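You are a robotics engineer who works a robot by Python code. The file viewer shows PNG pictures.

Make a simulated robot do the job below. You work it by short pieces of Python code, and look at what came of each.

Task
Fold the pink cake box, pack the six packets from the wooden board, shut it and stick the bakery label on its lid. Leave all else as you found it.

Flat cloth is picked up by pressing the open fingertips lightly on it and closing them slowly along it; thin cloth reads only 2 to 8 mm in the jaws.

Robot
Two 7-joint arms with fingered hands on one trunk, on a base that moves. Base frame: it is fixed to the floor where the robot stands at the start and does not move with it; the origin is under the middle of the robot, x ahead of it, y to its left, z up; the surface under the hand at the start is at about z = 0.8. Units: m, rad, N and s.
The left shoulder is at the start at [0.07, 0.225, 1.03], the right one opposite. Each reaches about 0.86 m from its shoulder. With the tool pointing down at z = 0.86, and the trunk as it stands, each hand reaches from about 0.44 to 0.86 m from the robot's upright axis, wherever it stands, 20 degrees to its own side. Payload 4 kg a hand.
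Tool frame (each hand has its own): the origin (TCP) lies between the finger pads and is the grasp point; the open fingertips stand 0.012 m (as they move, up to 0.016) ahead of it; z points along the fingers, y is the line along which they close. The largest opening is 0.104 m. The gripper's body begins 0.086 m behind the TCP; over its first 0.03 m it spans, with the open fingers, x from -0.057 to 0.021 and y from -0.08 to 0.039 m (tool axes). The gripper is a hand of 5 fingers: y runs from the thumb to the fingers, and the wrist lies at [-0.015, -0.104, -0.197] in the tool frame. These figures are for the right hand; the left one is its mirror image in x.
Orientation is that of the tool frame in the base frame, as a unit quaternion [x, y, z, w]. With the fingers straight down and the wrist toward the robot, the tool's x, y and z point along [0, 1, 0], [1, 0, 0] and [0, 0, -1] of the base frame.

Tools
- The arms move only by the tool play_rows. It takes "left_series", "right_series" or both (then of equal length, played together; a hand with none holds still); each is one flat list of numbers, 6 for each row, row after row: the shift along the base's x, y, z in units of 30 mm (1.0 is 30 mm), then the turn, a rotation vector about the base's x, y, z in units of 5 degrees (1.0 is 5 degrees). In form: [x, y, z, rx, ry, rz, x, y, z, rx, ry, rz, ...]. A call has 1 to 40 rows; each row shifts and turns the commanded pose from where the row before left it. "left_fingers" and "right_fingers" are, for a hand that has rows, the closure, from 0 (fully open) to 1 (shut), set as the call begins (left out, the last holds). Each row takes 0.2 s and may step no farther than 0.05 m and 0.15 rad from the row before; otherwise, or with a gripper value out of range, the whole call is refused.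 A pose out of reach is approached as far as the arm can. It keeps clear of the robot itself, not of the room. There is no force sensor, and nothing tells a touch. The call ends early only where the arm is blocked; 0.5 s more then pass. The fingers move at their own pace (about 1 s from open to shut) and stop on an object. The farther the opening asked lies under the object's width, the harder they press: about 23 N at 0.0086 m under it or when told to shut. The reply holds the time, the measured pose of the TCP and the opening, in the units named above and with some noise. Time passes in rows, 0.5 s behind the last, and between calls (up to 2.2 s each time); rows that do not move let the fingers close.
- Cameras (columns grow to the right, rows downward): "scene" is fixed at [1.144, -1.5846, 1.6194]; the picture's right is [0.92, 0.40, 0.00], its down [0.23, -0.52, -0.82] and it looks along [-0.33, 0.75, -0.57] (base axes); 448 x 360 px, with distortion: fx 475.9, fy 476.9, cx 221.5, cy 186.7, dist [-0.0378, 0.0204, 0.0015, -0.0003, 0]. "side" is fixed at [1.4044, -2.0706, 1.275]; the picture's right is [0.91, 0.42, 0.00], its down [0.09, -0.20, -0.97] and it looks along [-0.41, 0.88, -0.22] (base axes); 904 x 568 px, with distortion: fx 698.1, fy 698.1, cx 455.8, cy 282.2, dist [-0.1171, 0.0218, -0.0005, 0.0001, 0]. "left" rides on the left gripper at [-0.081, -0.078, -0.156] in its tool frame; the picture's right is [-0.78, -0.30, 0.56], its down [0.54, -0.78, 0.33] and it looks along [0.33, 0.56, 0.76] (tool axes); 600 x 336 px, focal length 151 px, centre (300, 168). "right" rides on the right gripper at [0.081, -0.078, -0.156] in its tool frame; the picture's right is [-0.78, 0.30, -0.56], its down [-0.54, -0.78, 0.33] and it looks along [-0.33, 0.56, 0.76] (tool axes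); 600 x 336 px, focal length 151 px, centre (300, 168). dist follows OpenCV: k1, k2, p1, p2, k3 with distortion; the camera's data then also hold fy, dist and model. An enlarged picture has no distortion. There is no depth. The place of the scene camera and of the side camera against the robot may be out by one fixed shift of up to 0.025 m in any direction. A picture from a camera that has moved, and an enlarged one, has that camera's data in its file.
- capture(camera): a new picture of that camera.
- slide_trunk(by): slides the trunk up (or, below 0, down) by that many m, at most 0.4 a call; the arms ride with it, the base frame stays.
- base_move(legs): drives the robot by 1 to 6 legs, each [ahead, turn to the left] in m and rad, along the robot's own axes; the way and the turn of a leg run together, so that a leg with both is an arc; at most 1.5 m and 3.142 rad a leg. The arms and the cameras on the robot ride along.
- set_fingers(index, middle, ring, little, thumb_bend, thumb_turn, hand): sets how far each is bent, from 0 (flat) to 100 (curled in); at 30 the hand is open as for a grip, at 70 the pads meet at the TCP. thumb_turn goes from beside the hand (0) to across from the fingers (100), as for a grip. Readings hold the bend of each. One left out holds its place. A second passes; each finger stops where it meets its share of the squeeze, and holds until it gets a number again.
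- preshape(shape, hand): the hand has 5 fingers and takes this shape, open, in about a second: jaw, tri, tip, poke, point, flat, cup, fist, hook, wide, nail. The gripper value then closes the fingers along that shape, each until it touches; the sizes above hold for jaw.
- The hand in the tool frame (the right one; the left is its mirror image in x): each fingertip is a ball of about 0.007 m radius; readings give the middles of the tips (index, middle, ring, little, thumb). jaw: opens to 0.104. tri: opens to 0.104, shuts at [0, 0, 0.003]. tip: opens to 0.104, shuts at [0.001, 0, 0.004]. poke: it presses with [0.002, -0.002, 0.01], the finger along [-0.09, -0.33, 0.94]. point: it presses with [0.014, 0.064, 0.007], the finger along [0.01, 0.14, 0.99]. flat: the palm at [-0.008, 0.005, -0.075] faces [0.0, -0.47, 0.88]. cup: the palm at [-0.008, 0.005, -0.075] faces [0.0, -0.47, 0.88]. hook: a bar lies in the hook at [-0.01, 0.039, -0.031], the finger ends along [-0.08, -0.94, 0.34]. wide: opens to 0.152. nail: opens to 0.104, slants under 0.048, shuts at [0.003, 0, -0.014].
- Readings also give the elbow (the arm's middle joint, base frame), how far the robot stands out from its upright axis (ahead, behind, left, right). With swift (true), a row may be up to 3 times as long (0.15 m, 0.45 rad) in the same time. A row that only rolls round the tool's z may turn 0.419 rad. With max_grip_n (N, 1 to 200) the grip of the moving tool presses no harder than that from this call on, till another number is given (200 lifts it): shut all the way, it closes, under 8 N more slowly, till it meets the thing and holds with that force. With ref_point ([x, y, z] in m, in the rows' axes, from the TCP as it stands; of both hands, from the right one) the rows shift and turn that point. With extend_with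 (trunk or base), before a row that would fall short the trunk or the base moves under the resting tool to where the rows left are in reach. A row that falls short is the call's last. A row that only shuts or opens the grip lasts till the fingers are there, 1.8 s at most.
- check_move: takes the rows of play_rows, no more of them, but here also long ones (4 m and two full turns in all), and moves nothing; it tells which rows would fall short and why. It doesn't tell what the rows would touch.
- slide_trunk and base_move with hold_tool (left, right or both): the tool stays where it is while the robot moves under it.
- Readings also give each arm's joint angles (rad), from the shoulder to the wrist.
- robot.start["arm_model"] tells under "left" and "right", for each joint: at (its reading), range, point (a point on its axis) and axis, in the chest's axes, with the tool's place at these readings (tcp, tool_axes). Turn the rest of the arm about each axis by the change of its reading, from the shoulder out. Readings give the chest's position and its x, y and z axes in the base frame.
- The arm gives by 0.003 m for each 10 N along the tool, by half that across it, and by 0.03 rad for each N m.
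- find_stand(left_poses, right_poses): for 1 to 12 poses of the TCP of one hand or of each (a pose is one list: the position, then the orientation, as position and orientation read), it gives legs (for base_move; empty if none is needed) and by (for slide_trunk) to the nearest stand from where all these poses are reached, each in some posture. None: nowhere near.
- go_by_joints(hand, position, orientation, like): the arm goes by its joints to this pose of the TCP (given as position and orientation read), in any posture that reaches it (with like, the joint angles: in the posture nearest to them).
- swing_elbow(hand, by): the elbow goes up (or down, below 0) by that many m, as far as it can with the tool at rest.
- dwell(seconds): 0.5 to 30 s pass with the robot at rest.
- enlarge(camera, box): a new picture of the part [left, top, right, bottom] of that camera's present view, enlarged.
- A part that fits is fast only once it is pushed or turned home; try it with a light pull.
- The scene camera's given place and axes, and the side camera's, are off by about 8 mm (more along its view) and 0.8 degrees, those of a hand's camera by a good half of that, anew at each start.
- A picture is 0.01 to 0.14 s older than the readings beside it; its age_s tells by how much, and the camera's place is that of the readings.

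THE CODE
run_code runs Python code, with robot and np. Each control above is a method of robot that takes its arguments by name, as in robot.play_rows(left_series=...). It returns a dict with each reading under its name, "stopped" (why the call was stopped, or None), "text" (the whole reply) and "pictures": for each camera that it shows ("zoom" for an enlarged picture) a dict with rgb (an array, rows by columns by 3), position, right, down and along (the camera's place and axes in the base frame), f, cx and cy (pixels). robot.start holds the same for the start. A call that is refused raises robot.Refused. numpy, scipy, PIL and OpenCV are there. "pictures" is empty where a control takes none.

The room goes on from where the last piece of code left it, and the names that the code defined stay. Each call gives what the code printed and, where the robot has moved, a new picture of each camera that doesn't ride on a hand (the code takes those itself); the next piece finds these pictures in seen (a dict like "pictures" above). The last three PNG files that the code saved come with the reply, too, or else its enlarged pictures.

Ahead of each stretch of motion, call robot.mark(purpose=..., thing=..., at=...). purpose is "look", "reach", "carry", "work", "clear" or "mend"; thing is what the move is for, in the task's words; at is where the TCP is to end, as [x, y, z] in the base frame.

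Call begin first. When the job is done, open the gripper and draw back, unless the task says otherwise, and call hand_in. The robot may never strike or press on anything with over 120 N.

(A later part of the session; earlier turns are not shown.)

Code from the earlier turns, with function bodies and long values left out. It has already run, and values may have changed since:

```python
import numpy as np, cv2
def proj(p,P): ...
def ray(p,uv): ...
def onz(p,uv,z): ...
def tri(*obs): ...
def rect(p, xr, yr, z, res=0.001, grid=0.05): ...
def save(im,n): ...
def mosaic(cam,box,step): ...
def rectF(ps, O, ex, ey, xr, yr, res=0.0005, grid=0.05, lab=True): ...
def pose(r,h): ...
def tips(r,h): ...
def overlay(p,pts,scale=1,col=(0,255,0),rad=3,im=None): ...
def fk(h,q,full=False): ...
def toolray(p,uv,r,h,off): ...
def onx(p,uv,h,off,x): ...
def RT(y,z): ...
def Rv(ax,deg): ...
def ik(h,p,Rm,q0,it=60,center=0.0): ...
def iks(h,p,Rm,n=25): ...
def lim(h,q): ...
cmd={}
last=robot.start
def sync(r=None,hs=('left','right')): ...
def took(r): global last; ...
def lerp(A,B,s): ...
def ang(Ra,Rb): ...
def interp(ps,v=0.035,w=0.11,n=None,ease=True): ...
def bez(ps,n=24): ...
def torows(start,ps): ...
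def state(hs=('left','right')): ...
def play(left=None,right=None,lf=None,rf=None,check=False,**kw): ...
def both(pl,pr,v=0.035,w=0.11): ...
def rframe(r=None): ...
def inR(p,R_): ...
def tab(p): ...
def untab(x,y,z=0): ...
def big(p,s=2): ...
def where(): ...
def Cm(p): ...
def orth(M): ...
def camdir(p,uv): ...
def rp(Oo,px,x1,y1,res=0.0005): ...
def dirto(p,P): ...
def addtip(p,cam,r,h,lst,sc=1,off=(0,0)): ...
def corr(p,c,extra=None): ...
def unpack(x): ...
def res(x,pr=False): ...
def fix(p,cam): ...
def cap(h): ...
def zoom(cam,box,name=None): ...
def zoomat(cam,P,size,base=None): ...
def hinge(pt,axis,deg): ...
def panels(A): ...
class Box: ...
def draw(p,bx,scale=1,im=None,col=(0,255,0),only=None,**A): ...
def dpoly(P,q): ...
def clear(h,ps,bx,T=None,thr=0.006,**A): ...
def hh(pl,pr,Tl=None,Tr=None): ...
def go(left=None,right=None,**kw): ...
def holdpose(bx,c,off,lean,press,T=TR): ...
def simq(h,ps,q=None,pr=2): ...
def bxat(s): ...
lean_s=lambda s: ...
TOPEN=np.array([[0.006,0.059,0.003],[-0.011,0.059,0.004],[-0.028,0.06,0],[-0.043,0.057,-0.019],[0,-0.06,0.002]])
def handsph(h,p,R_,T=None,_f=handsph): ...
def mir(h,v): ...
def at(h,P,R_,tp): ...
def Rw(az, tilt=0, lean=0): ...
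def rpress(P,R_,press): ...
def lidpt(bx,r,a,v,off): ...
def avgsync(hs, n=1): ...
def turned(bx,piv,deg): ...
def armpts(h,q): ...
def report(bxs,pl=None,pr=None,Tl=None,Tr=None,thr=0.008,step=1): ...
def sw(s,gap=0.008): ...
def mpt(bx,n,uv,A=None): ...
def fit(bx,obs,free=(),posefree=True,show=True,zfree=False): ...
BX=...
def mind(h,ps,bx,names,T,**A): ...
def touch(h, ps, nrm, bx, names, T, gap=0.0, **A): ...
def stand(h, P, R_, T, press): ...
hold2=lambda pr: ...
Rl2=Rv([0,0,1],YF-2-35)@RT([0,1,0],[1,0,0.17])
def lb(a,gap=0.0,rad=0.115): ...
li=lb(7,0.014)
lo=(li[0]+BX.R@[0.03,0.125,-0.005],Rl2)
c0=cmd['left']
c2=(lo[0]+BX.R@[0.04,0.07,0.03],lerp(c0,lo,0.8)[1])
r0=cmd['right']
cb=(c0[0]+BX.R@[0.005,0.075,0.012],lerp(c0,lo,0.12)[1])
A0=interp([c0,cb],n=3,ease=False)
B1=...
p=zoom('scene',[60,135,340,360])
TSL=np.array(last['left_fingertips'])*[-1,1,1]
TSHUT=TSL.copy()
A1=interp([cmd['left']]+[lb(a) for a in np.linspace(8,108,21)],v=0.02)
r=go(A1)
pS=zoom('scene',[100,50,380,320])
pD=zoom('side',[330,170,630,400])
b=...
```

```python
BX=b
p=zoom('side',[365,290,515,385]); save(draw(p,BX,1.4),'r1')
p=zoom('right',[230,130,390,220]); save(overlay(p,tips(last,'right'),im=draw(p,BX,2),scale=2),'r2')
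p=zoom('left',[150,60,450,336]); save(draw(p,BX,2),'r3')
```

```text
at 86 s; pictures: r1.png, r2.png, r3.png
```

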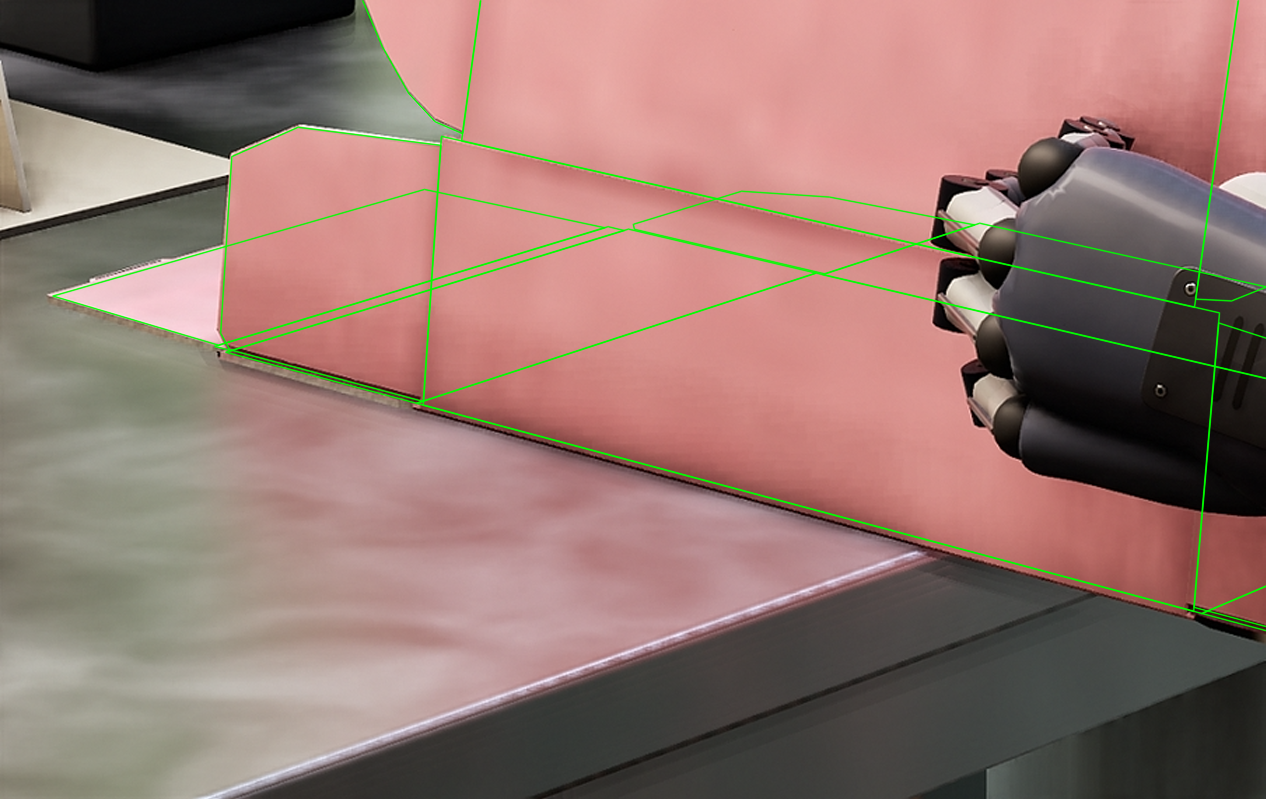

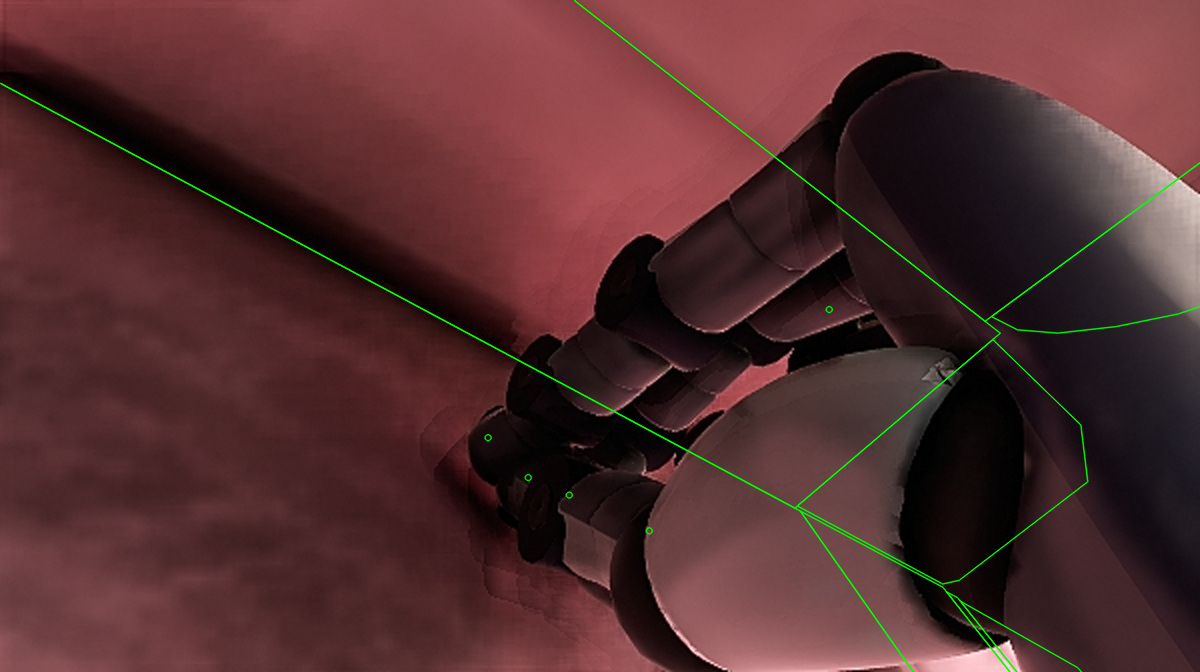

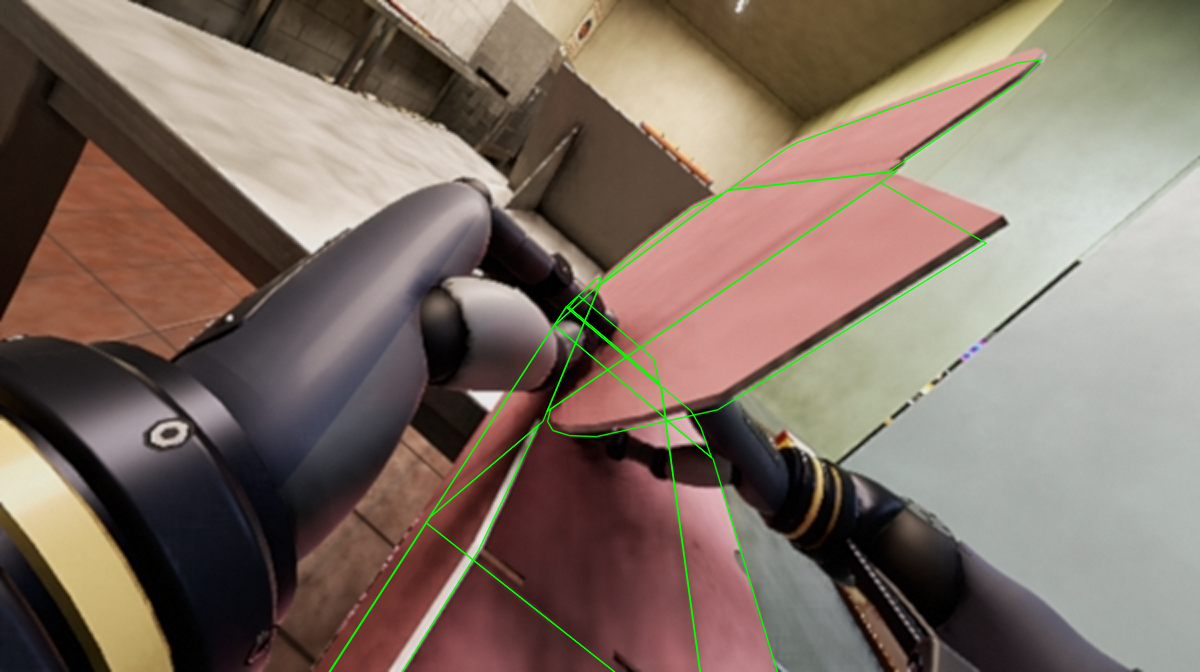

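```python
A1=interp([cmd['left'],lb(88),lb(76)],v=0.012)
r=go(A1,[(cmd['right'][0]+[0,0,-0.003],cmd['right'][1])]); print(BX.loc(tips(r,'right')),np.array(r['right_fingertips']))
pS=zoom('scene',[100,50,380,320]); save(draw(pS,BX,2.5,B=80,L=0),'r1')
pD=zoom('side',[330,170,630,400]); save(draw(pD,BX,1,B=80,L=0),'r2')
p=zoom('left',[150,60,450,336]); save(draw(p,BX,2,B=80,L=0),'r3')
```

```text
5 rows: every row is in reach
left fingertips at the last pose, as now bent (base frame): [[0.907, -0.802, 0.907], [0.9, -0.801, 0.89], [0.902, -0.802, 0.875], [0.906, -0.81, 0.857], [0.907, -0.802, 0.897]]
right fingertips at the last pose, as now bent (base frame): [[0.849, -0.684, 0.805], [0.836, -0.673, 0.805], [0.821, -0.665, 0.808], [0.794, -0.684, 0.855], [0.846, -0.674, 0.806]]
left pos [ 0.907 -0.803  0.901] err mm [-1.9  1.3 -2.4] rot [ 0.2 -0.2  0.2] w 0.0 q [-0.58  0.06 -0.46  1.92  0.81  0.6   0.67] elb [ 1.3   -1.129  0.936]
right pos [ 0.847 -0.676  0.813] err mm [ 0.9 -1.2  6.7] rot [-0.5  0.2 -0.1] w 0.0002 q [ 0.53  0.53 -0.88  1.34  2.15 -0.88 -1.61] elb [ 1.224 -0.439  0.977]
[[ 0.022  0.014  0.01 ]
 [ 0.016 -0.004  0.01 ]
 [ 0.009 -0.019  0.011]
 [ 0.036 -0.04   0.059]
 [ 0.014  0.007  0.011]] [[ 0.007  0.004  0.005]
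 [-0.011  0.002  0.004]
 [-0.027 -0.     0.   ]
 [-0.042  0.054 -0.018]
 [-0.001 -0.001  0.001]]
at 88 s; pictures: scene, side, r1.png, r2.png, r3.png
```

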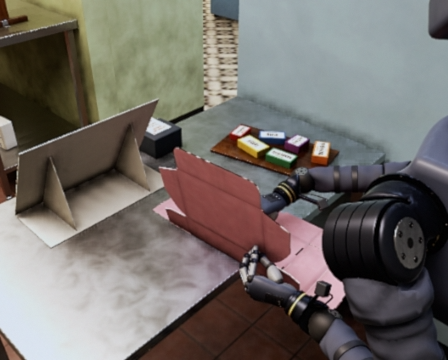

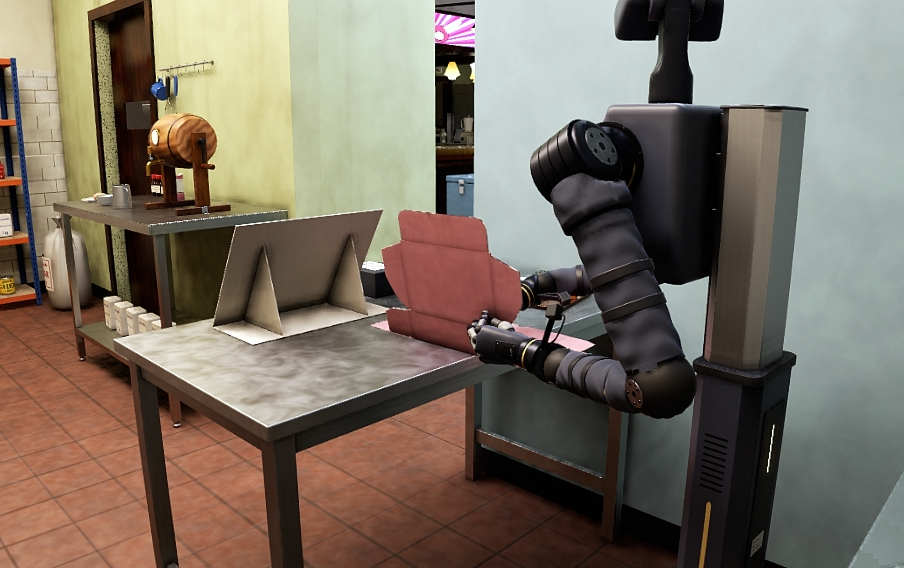

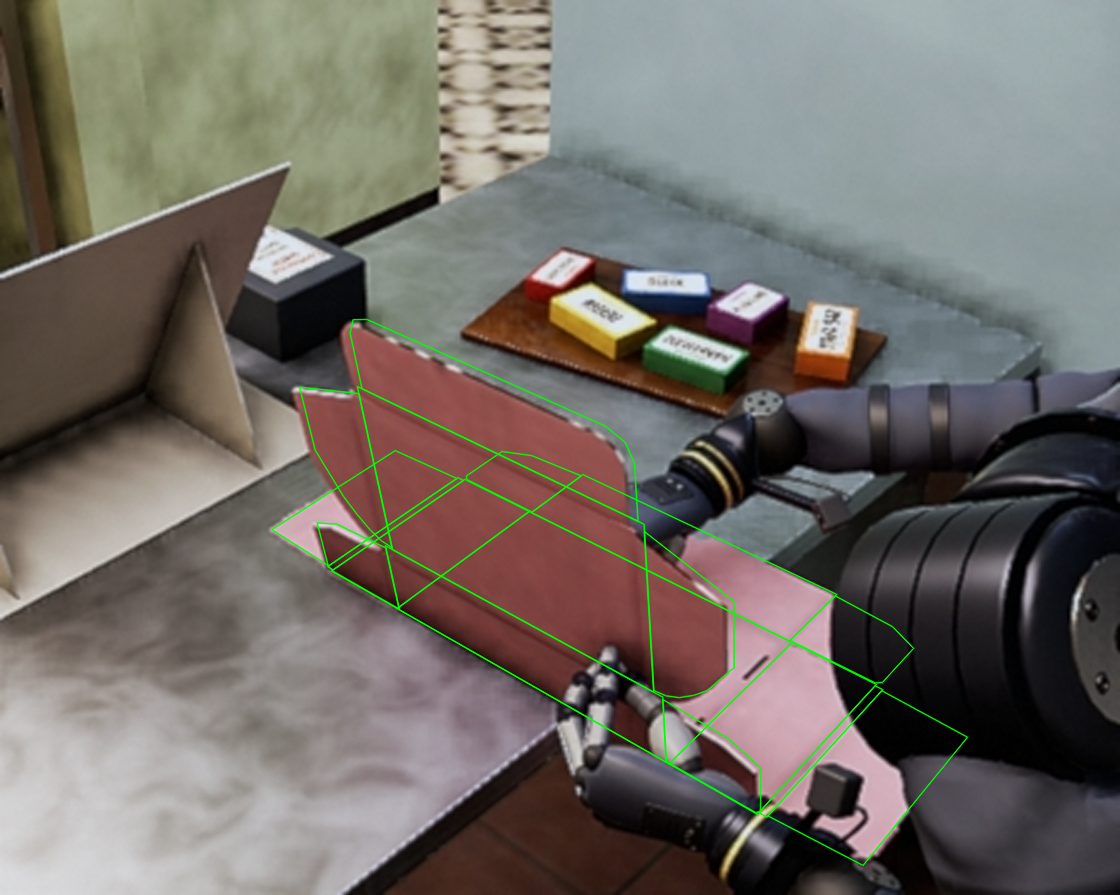

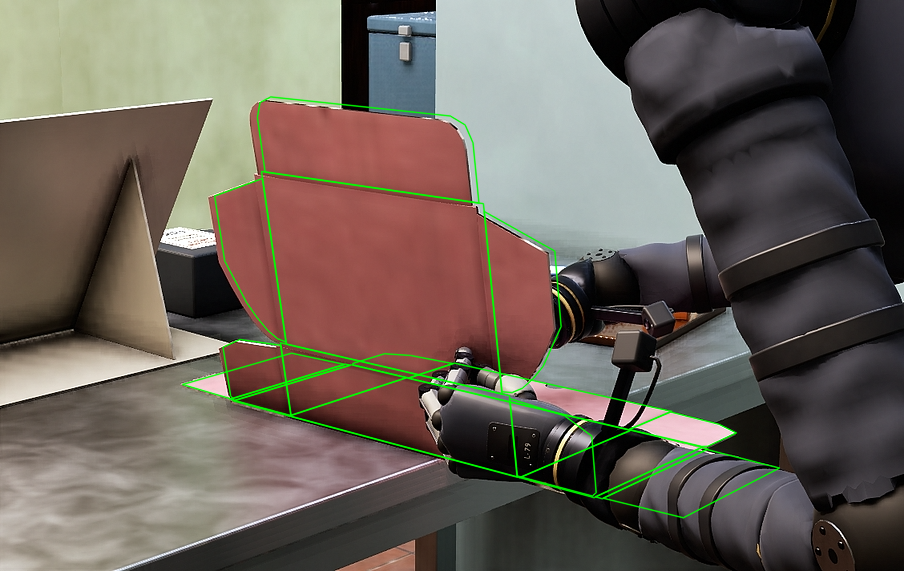

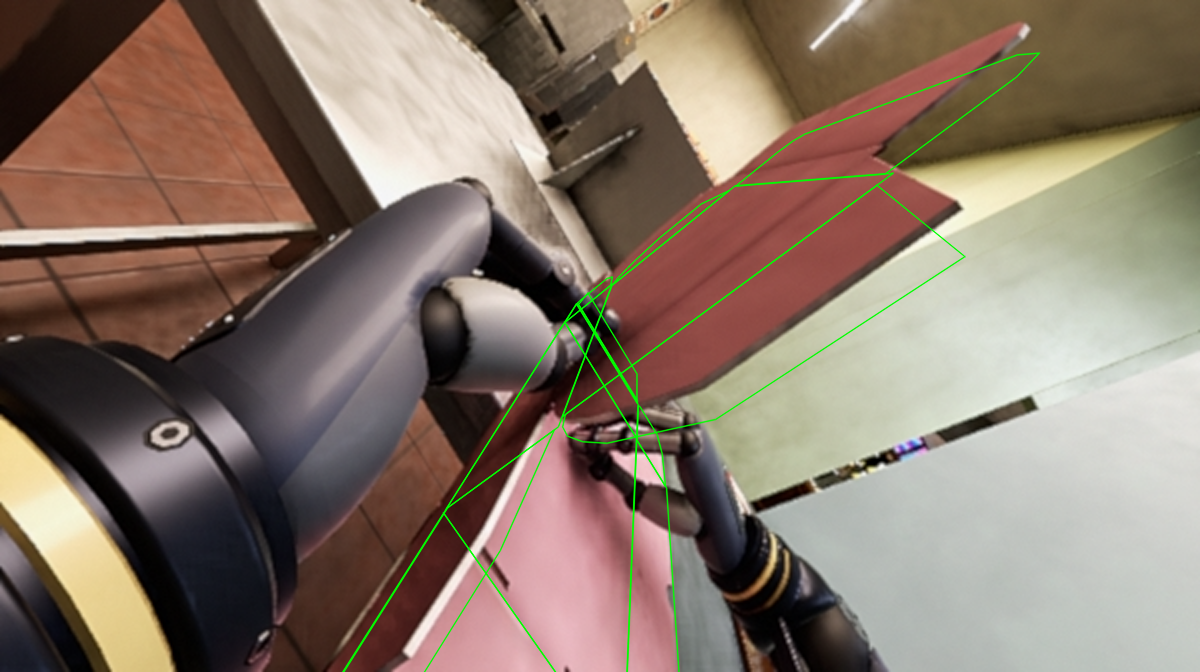

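```python
b=fit(Box(BX.o,BX.yaw,{**BX.A,'B':78,'L':0}),[(pS,2.5,(271,530),'I2',(.078,-.285)),(pS,2.5,(294,390),'W2',(.294,-.188)),(pS,2.5,(728,607),'W1',(.294,.188)),(pS,2.5,(315,527),'eB2',(.1405,-.209)),(pS,2.5,(640,528),'L',(.3245,.1225)),(pS,2.5,(756,667),'base',(-.0446,.1266)),
 (pD,1,(182,384),'I2',(.078,-.285)),(pD,1,(209,197),'W2',(.294,-.188)),(pD,1,(549,253),'W1',(.294,.188)),(pD,1,(256,174),'L',(.3245,-.1225)),(pD,1,(478,206),'L',(.3245,.1225)),(pD,1,(220,350),'eB2',(.1405,-.209)),(pD,1,(736,433),'eF1',(-.1405,.209))],('B','L'))
print(clear('left',pose(last,'left'),b,None,0.02))
p=zoom('left',[240,115,340,171]); save(overlay(p,tips(last,'left'),im=big(p),scale=2),'r1')
p=zoom('scene',[220,225,295,285]); save(big(p),'r2')
```

```text
box [ 1.014 -0.348] yaw -86.6 {'B': 76.5, 'L': 3.5} res [0.2 0.7 0.3 1.8 1.7 1.1 0.3 0.9 0.6 1.1 0.5 1.6 0.2]
{'B:f3tip': 20, 'B:thtip': 19, 'B:f1tip': 14, 'B:f2tip': 8, 'L:thtip': 2, 'L:f1tip': 4, 'L:th': 9, 'L:f2tip': 7, 'L:f0': 19, 'L:f0tip': 1, 'W1:thtip': 10, 'W1:th': 9, 'W1:f0tip': 17}
at 88 s; pictures: r1.png, r2.png
```

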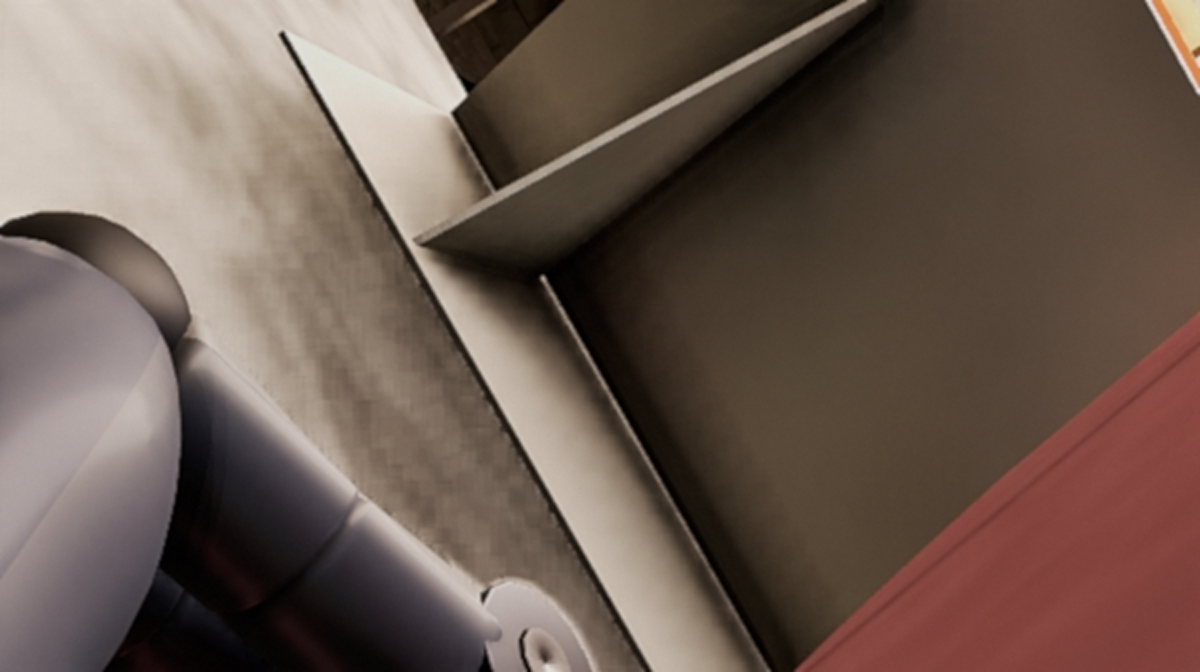

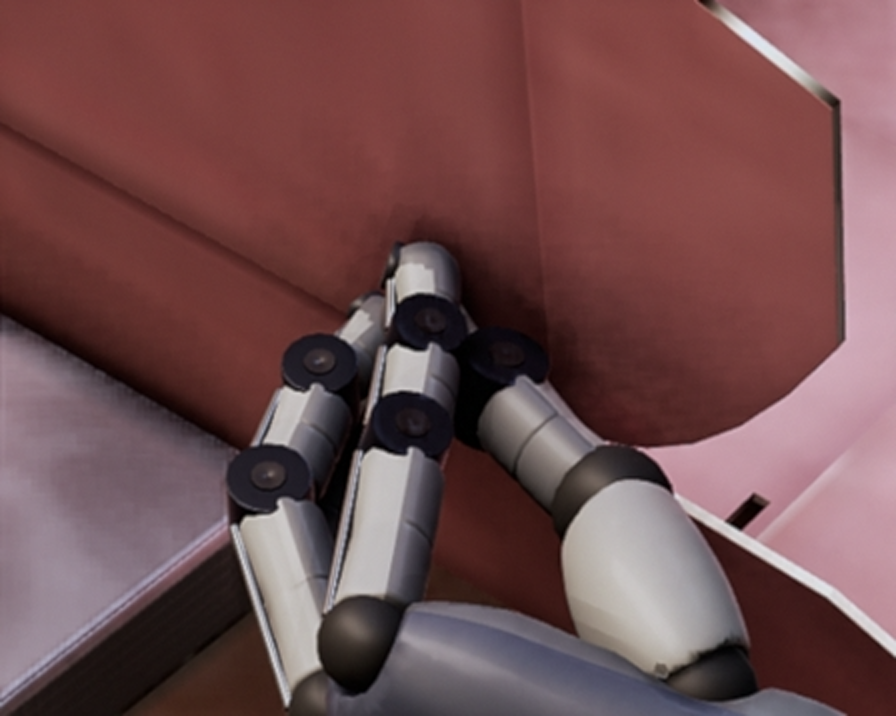

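```python
BX=b
def lb(a,gap=0.0,rad=0.108):
    n=BX.R@np.array([np.sin(np.radians(a)),0,-np.cos(np.radians(a))])
    R_=Rv(BX.R@[0,-1,0],max(0,a-75)*0.6)@Rl2
    return touch('left',at('left',lidpt(BX,rad,a,0.092,0),R_,TSHUT[0]),n,BX,['B','L','W1','eB1'],TSHUT,gap,B=a,L=0)
r=go(interp([cmd['left']]+[lb(a) for a in np.linspace(82,108,6)],v=0.01)); print(BX.loc(tips(r,'right')),BX.loc(tips(r,'left')),np.array(r['left_fingertips']))
pS=zoom('scene',[100,50,380,320]); save(draw(pS,BX,2.5,B=108,L=0),'r1')
pD=zoom('side',[330,170,630,400]); save(draw(pD,BX,1,B=108,L=0),'r2')
```

```text
7 rows: every row is in reach
left fingertips at the last pose, as now bent (base frame): [[0.918, -0.743, 0.903], [0.909, -0.748, 0.887], [0.91, -0.755, 0.872], [0.912, -0.768, 0.859], [0.917, -0.747, 0.893]]
left pos [ 0.919 -0.747  0.896] err mm [-0.4  1.4 -2.9] rot [ 0.1 -0.2  0. ] w 0.0 q [-0.56 -0.06 -0.5   1.9   0.78  0.52  0.25] elb [ 1.307 -1.089  0.932]
[[ 0.02   0.013  0.01 ]
 [ 0.015 -0.004  0.009]
 [ 0.008 -0.019  0.011]
 [ 0.033 -0.039  0.056]
 [ 0.012  0.006  0.011]] [[0.057 0.095 0.1  ]
 [0.065 0.087 0.086]
 [0.069 0.09  0.07 ]
 [0.084 0.096 0.056]
 [0.061 0.095 0.091]] [[-0.006 -0.001  0.003]
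 [ 0.011  0.006  0.004]
 [ 0.026  0.003  0.   ]
 [ 0.043  0.006 -0.013]
 [ 0.004 -0.001  0.001]]
at 91 s; pictures: scene, side, r1.png, r2.png
```

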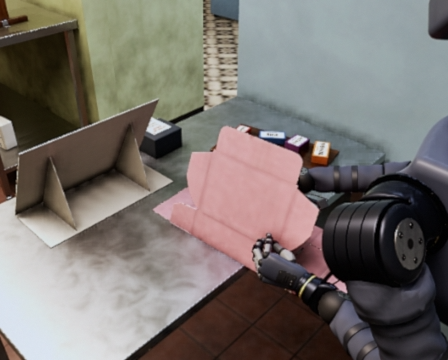

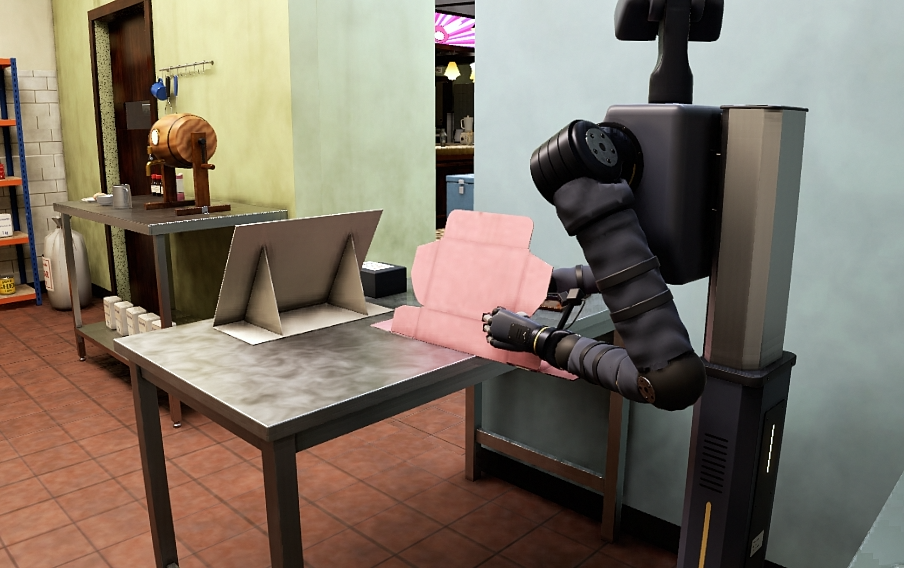

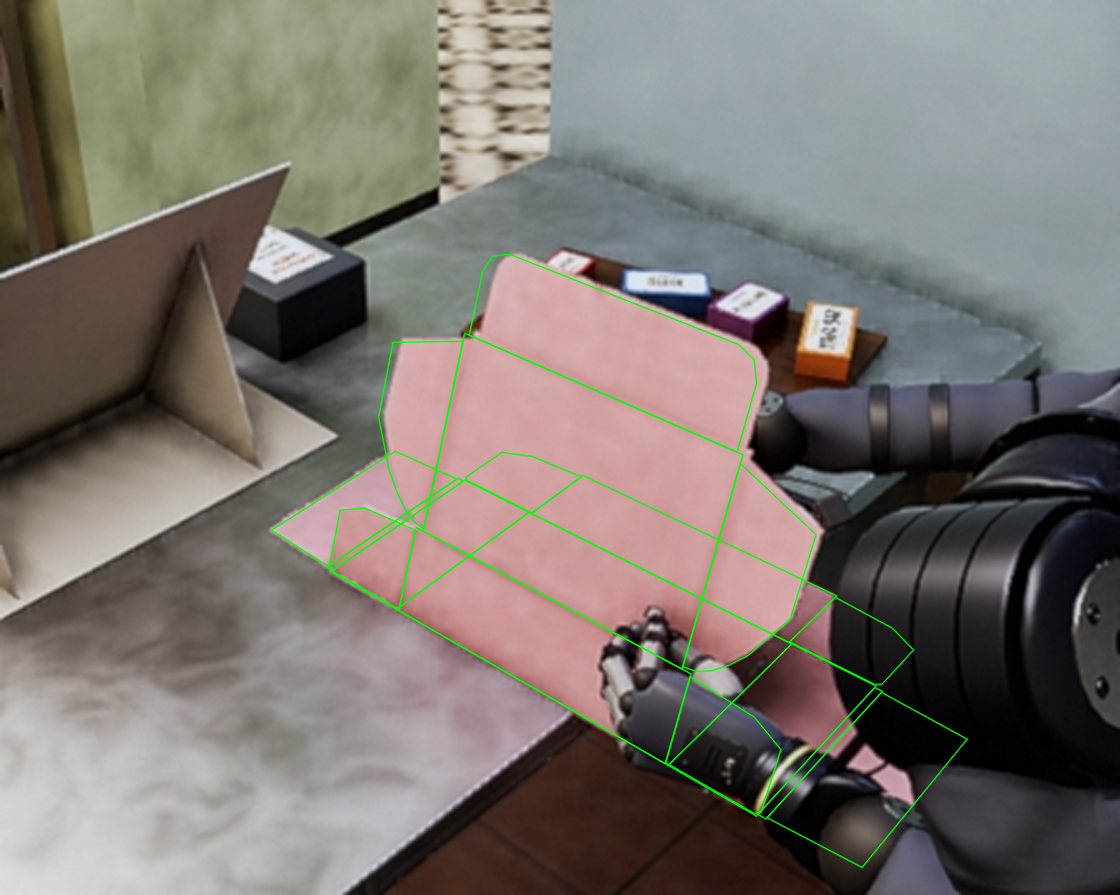

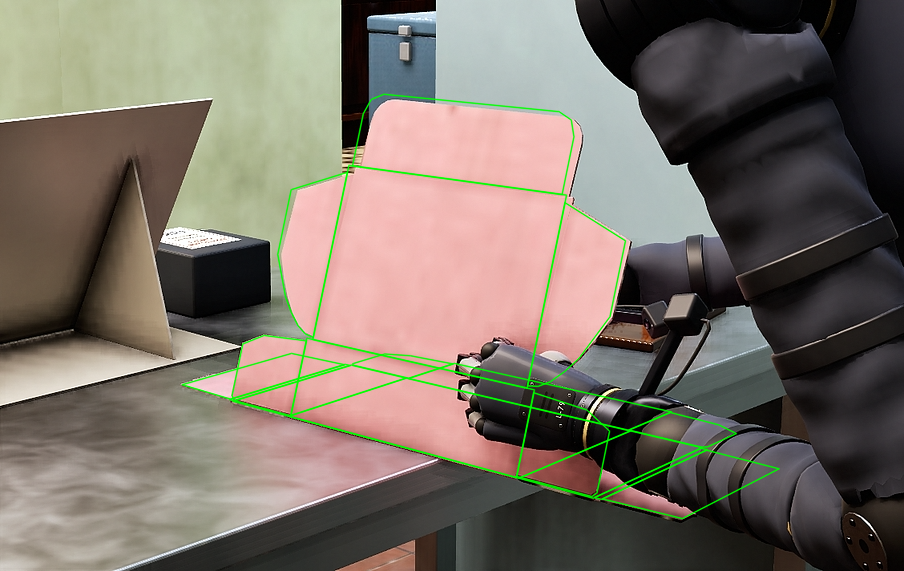

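```python
print(clear('right',pose(last,'right'),BX,None,0.015,B=119,L=6))
r=go(interp([cmd['left']]+[lb(a) for a in np.linspace(112,120,3)],v=0.008))
pS1=zoom('scene',[100,50,380,320]); save(draw(pS1,BX,2.5,B=118,L=6),'r1')
r=go(interp([cmd['left']]+[lb(a) for a in np.linspace(112,78,5)],v=0.014))
pS=zoom('scene',[100,50,380,320]); save(draw(pS,BX,2.5,B=85,L=3),'r2')
pD=zoom('side',[330,170,630,400]); save(draw(pD,BX,1,B=85,L=3),'r3')
```

```text
{'base:thtip': 3, 'base:f1tip': 1, 'base:th': 14, 'base:f2tip': 3, 'base:f0tip': 2, 'B:f3tip': 11, 'L:f3tip': 11, 'L:f3': 15, 'table:f1tip': 4}
4 rows: every row is in reach
left fingertips at the last pose, as now bent (base frame): [[0.924, -0.724, 0.896], [0.913, -0.731, 0.882], [0.915, -0.739, 0.867], [0.916, -0.755, 0.856], [0.922, -0.73, 0.887]]
left pos [ 0.923 -0.731  0.893] err mm [-1.2 -0.4 -0.1] rot [0.  0.  0.2] w 0.0 q [-0.52 -0.05 -0.56  1.88  0.87  0.55  0.02] elb [ 1.299 -1.087  0.931]
7 rows: every row is in reach
left fingertips at the last pose, as now bent (base frame): [[0.902, -0.796, 0.902], [0.894, -0.796, 0.885], [0.897, -0.797, 0.868], [0.901, -0.807, 0.852], [0.902, -0.797, 0.892]]
left pos [ 0.903 -0.798  0.896] err mm [-1.8  1.  -0.9] rot [ 0.   0.2 -0.1] w 0.0 q [-0.46  0.21 -0.61  1.89  1.07  0.76  0.48] elb [ 1.252 -1.159  0.921]
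at 95 s; pictures: scene, side, r1.png, r2.png, r3.png
```

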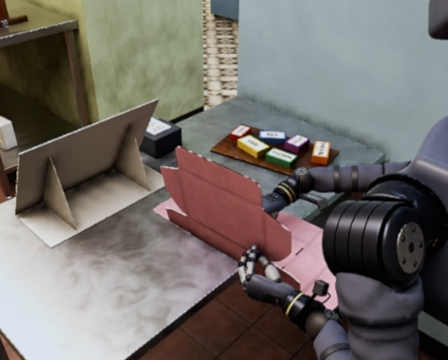

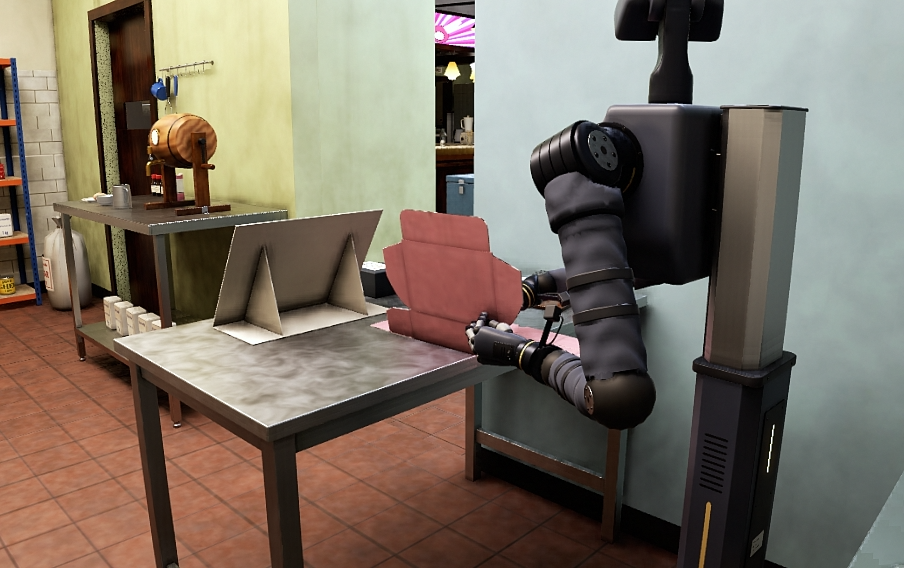

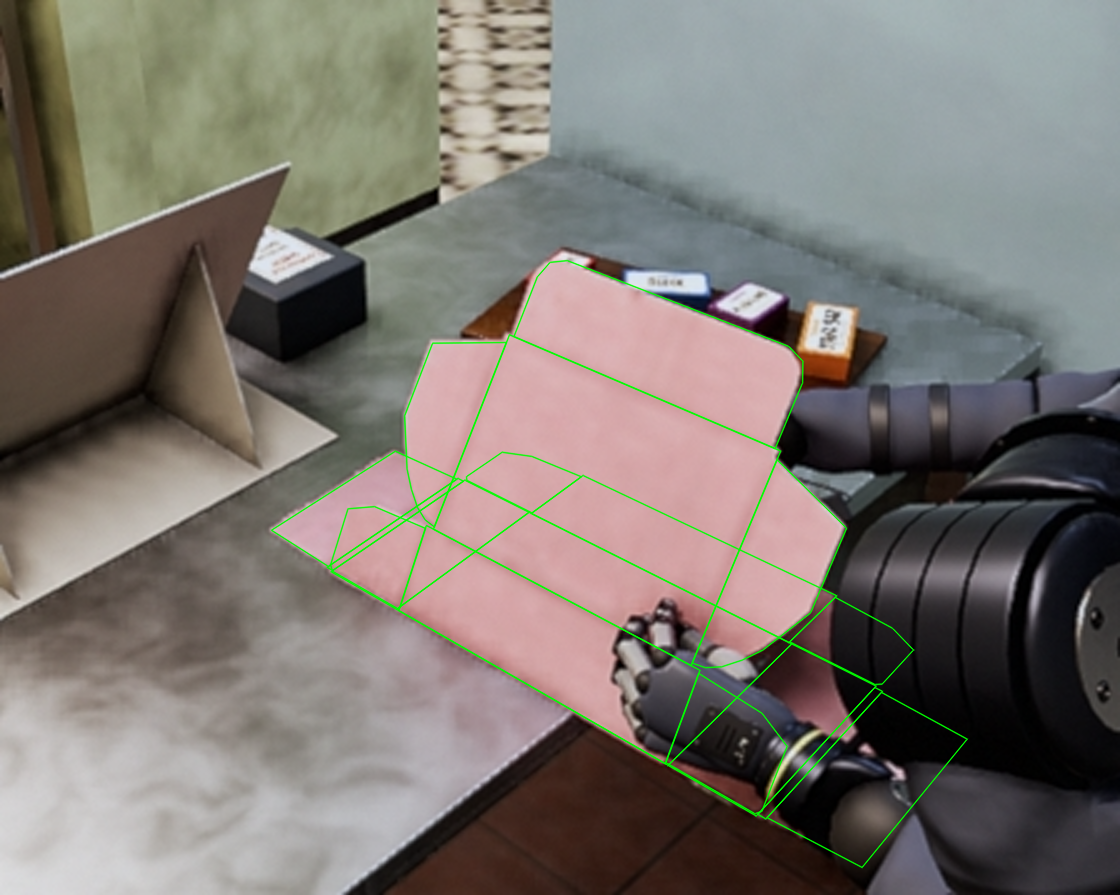

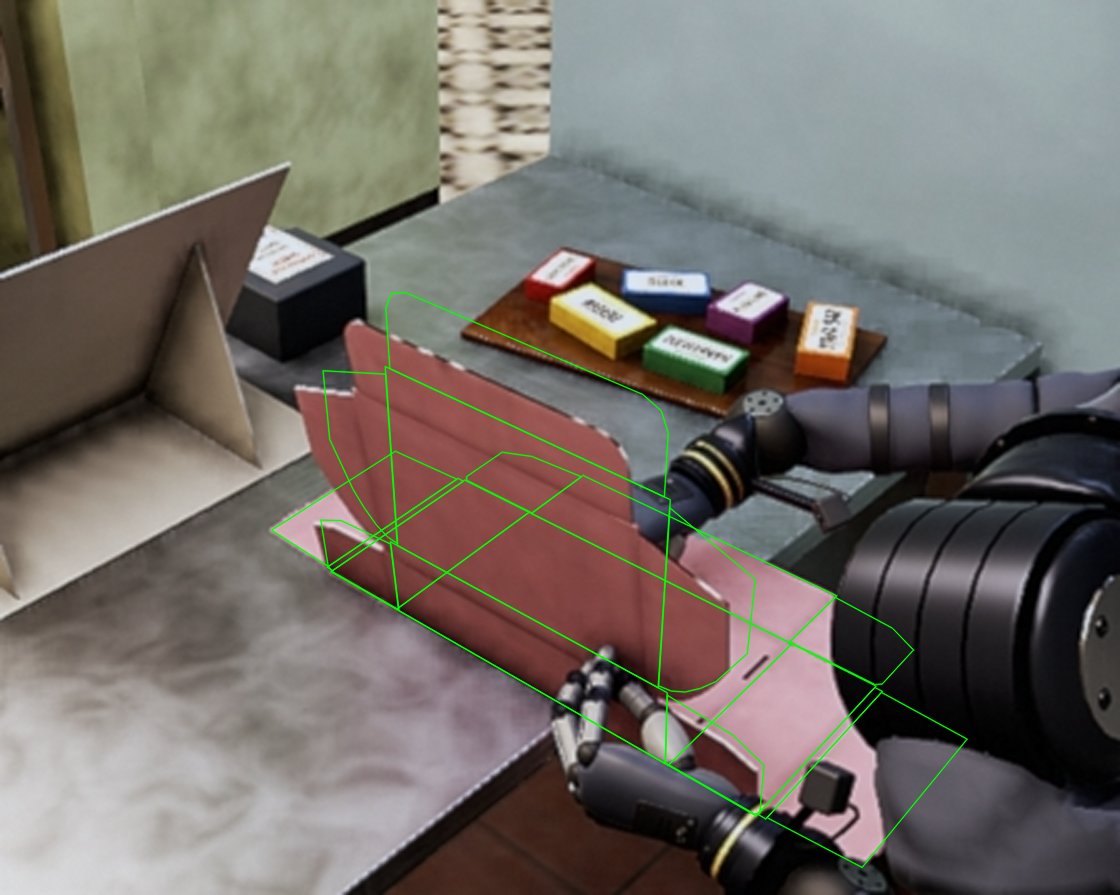

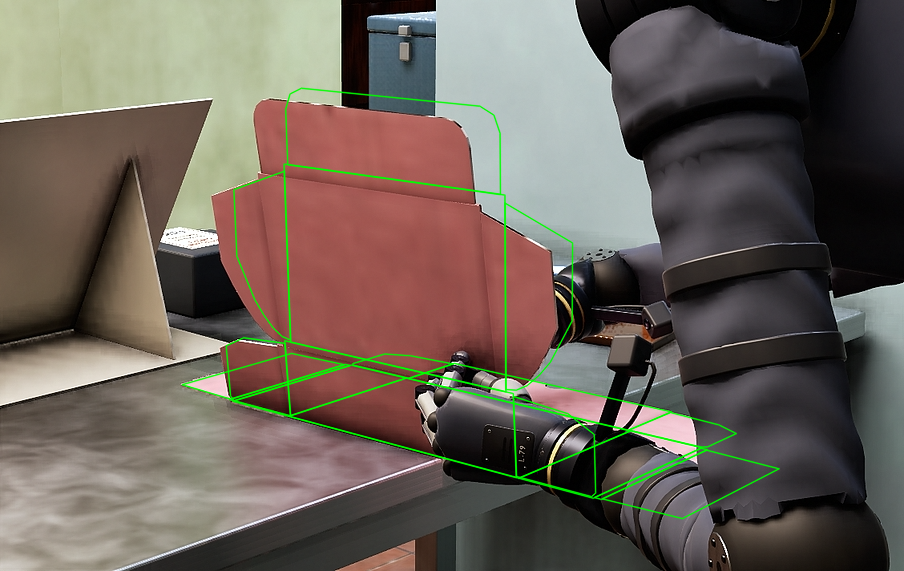

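```python
r=go(interp([cmd['left']]+[lb(a) for a in np.linspace(72,52,4)],v=0.014))
pS=zoom('scene',[100,50,380,320]); save(draw(pS,BX,2.5,B=70,L=0),'r2')
pD=zoom('side',[330,170,630,400]); save(draw(pD,BX,1,B=70,L=0),'r3')
```

```text
5 rows: every row is in reach
left fingertips at the last pose, as now bent (base frame): [[0.891, -0.837, 0.878], [0.883, -0.836, 0.862], [0.887, -0.837, 0.844], [0.893, -0.844, 0.827], [0.891, -0.837, 0.868]]
left pos [ 0.893 -0.837  0.873] err mm [-0.4  3.2 -1. ] rot [ 0.  -0.1 -0.1] w 0.0 q [-0.46  0.31 -0.58  1.85  1.07  0.81  0.64] elb [ 1.236 -1.193  0.929]
at 96 s; pictures: scene, side, r2.png, r3.png
```

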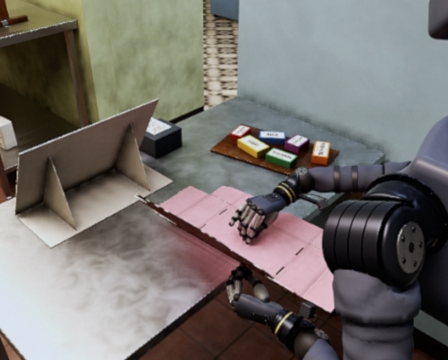

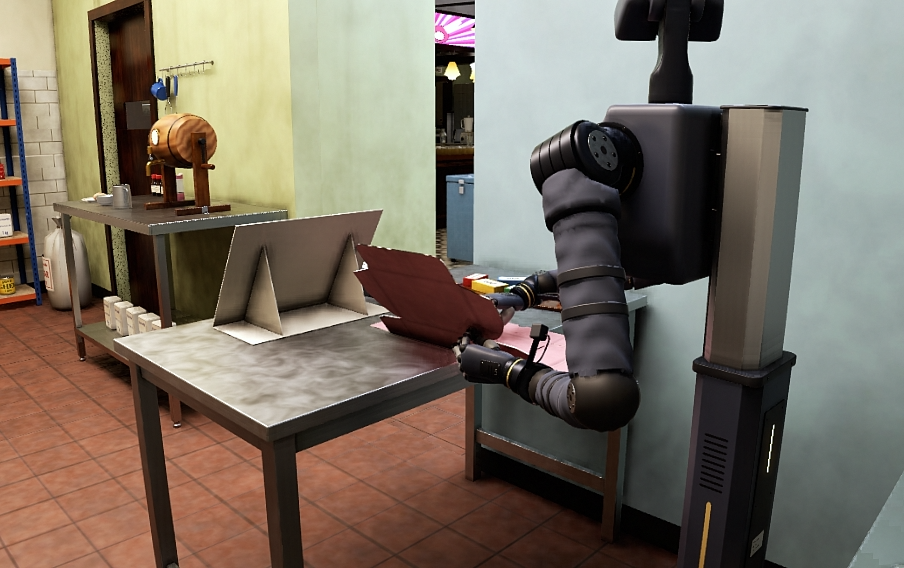

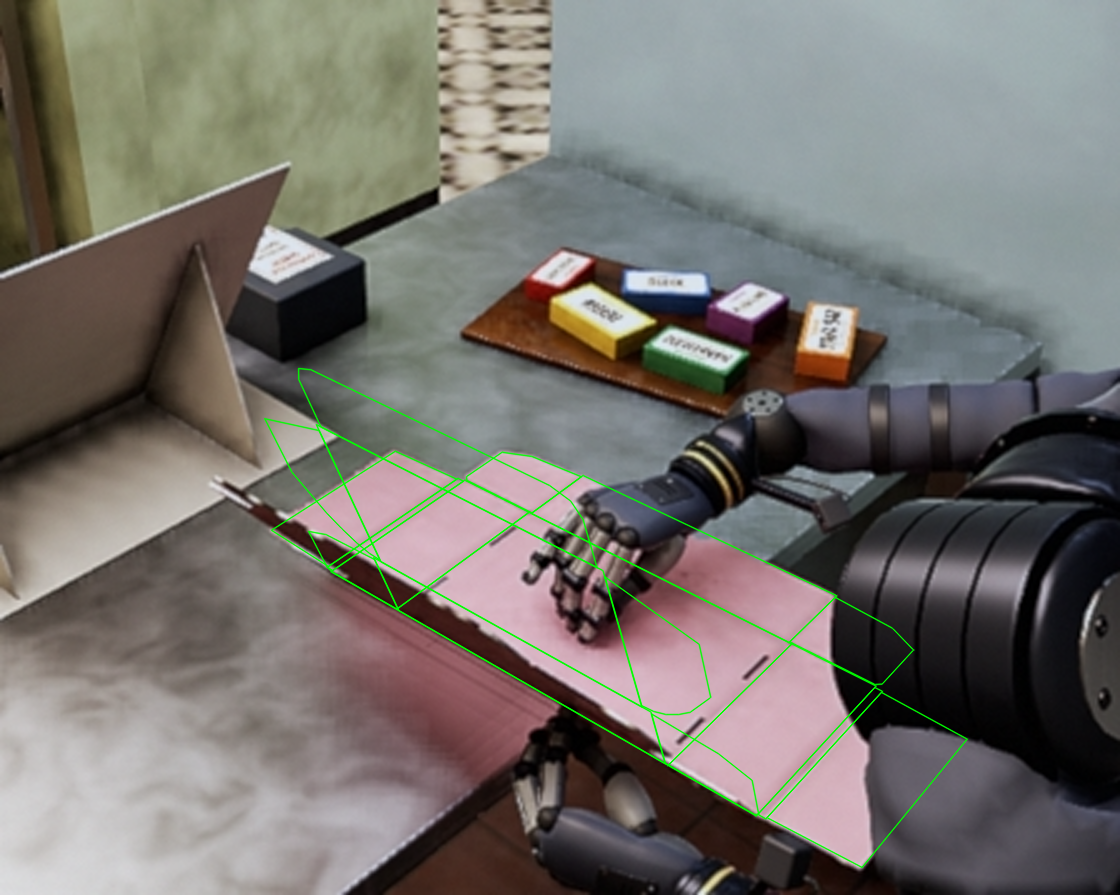

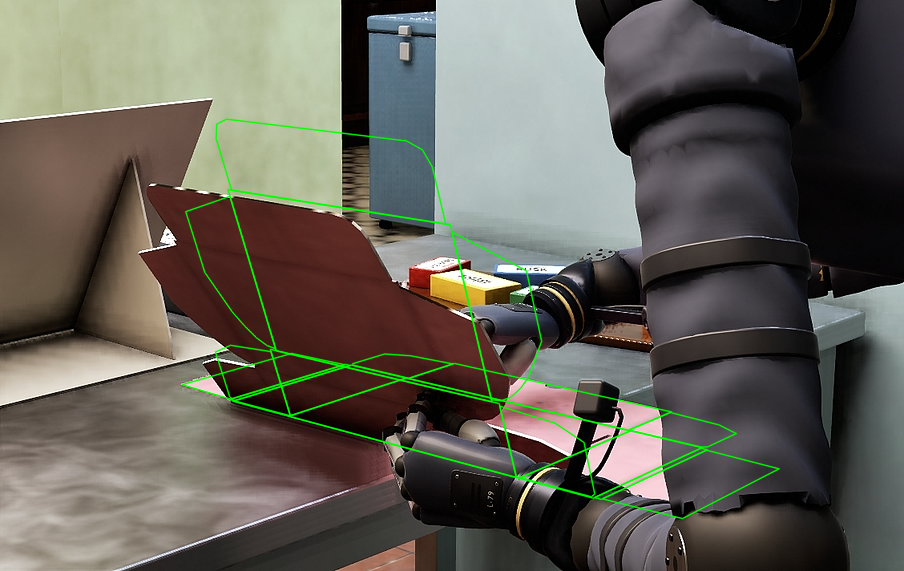

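```python
pD52=pD
r=go(interp([cmd['left']]+[lb(a) for a in np.linspace(45,14,5)],v=0.014))
pS=zoom('scene',[60,110,340,360]); save(draw(pS,BX,2.5,B=30,L=0),'r2')
pD=zoom('side',[300,190,600,420]); save(draw(pD,BX,1,B=30,L=0),'r3')
```

```text
7 rows: every row is in reach
left fingertips at the last pose, as now bent (base frame): [[0.883, -0.87, 0.816], [0.874, -0.869, 0.8], [0.88, -0.869, 0.782], [0.88, -0.879, 0.766], [0.881, -0.872, 0.806]]
left pos [ 0.882 -0.871  0.81 ] err mm [-2.3  1.5 -1.3] rot [ 0.  -0.1 -0.1] w 0.0 q [-0.4   0.37 -0.61  1.61  1.    0.93  0.87] elb [ 1.208 -1.198  0.926]
at 99 s; pictures: scene, side, r2.png, r3.png
```

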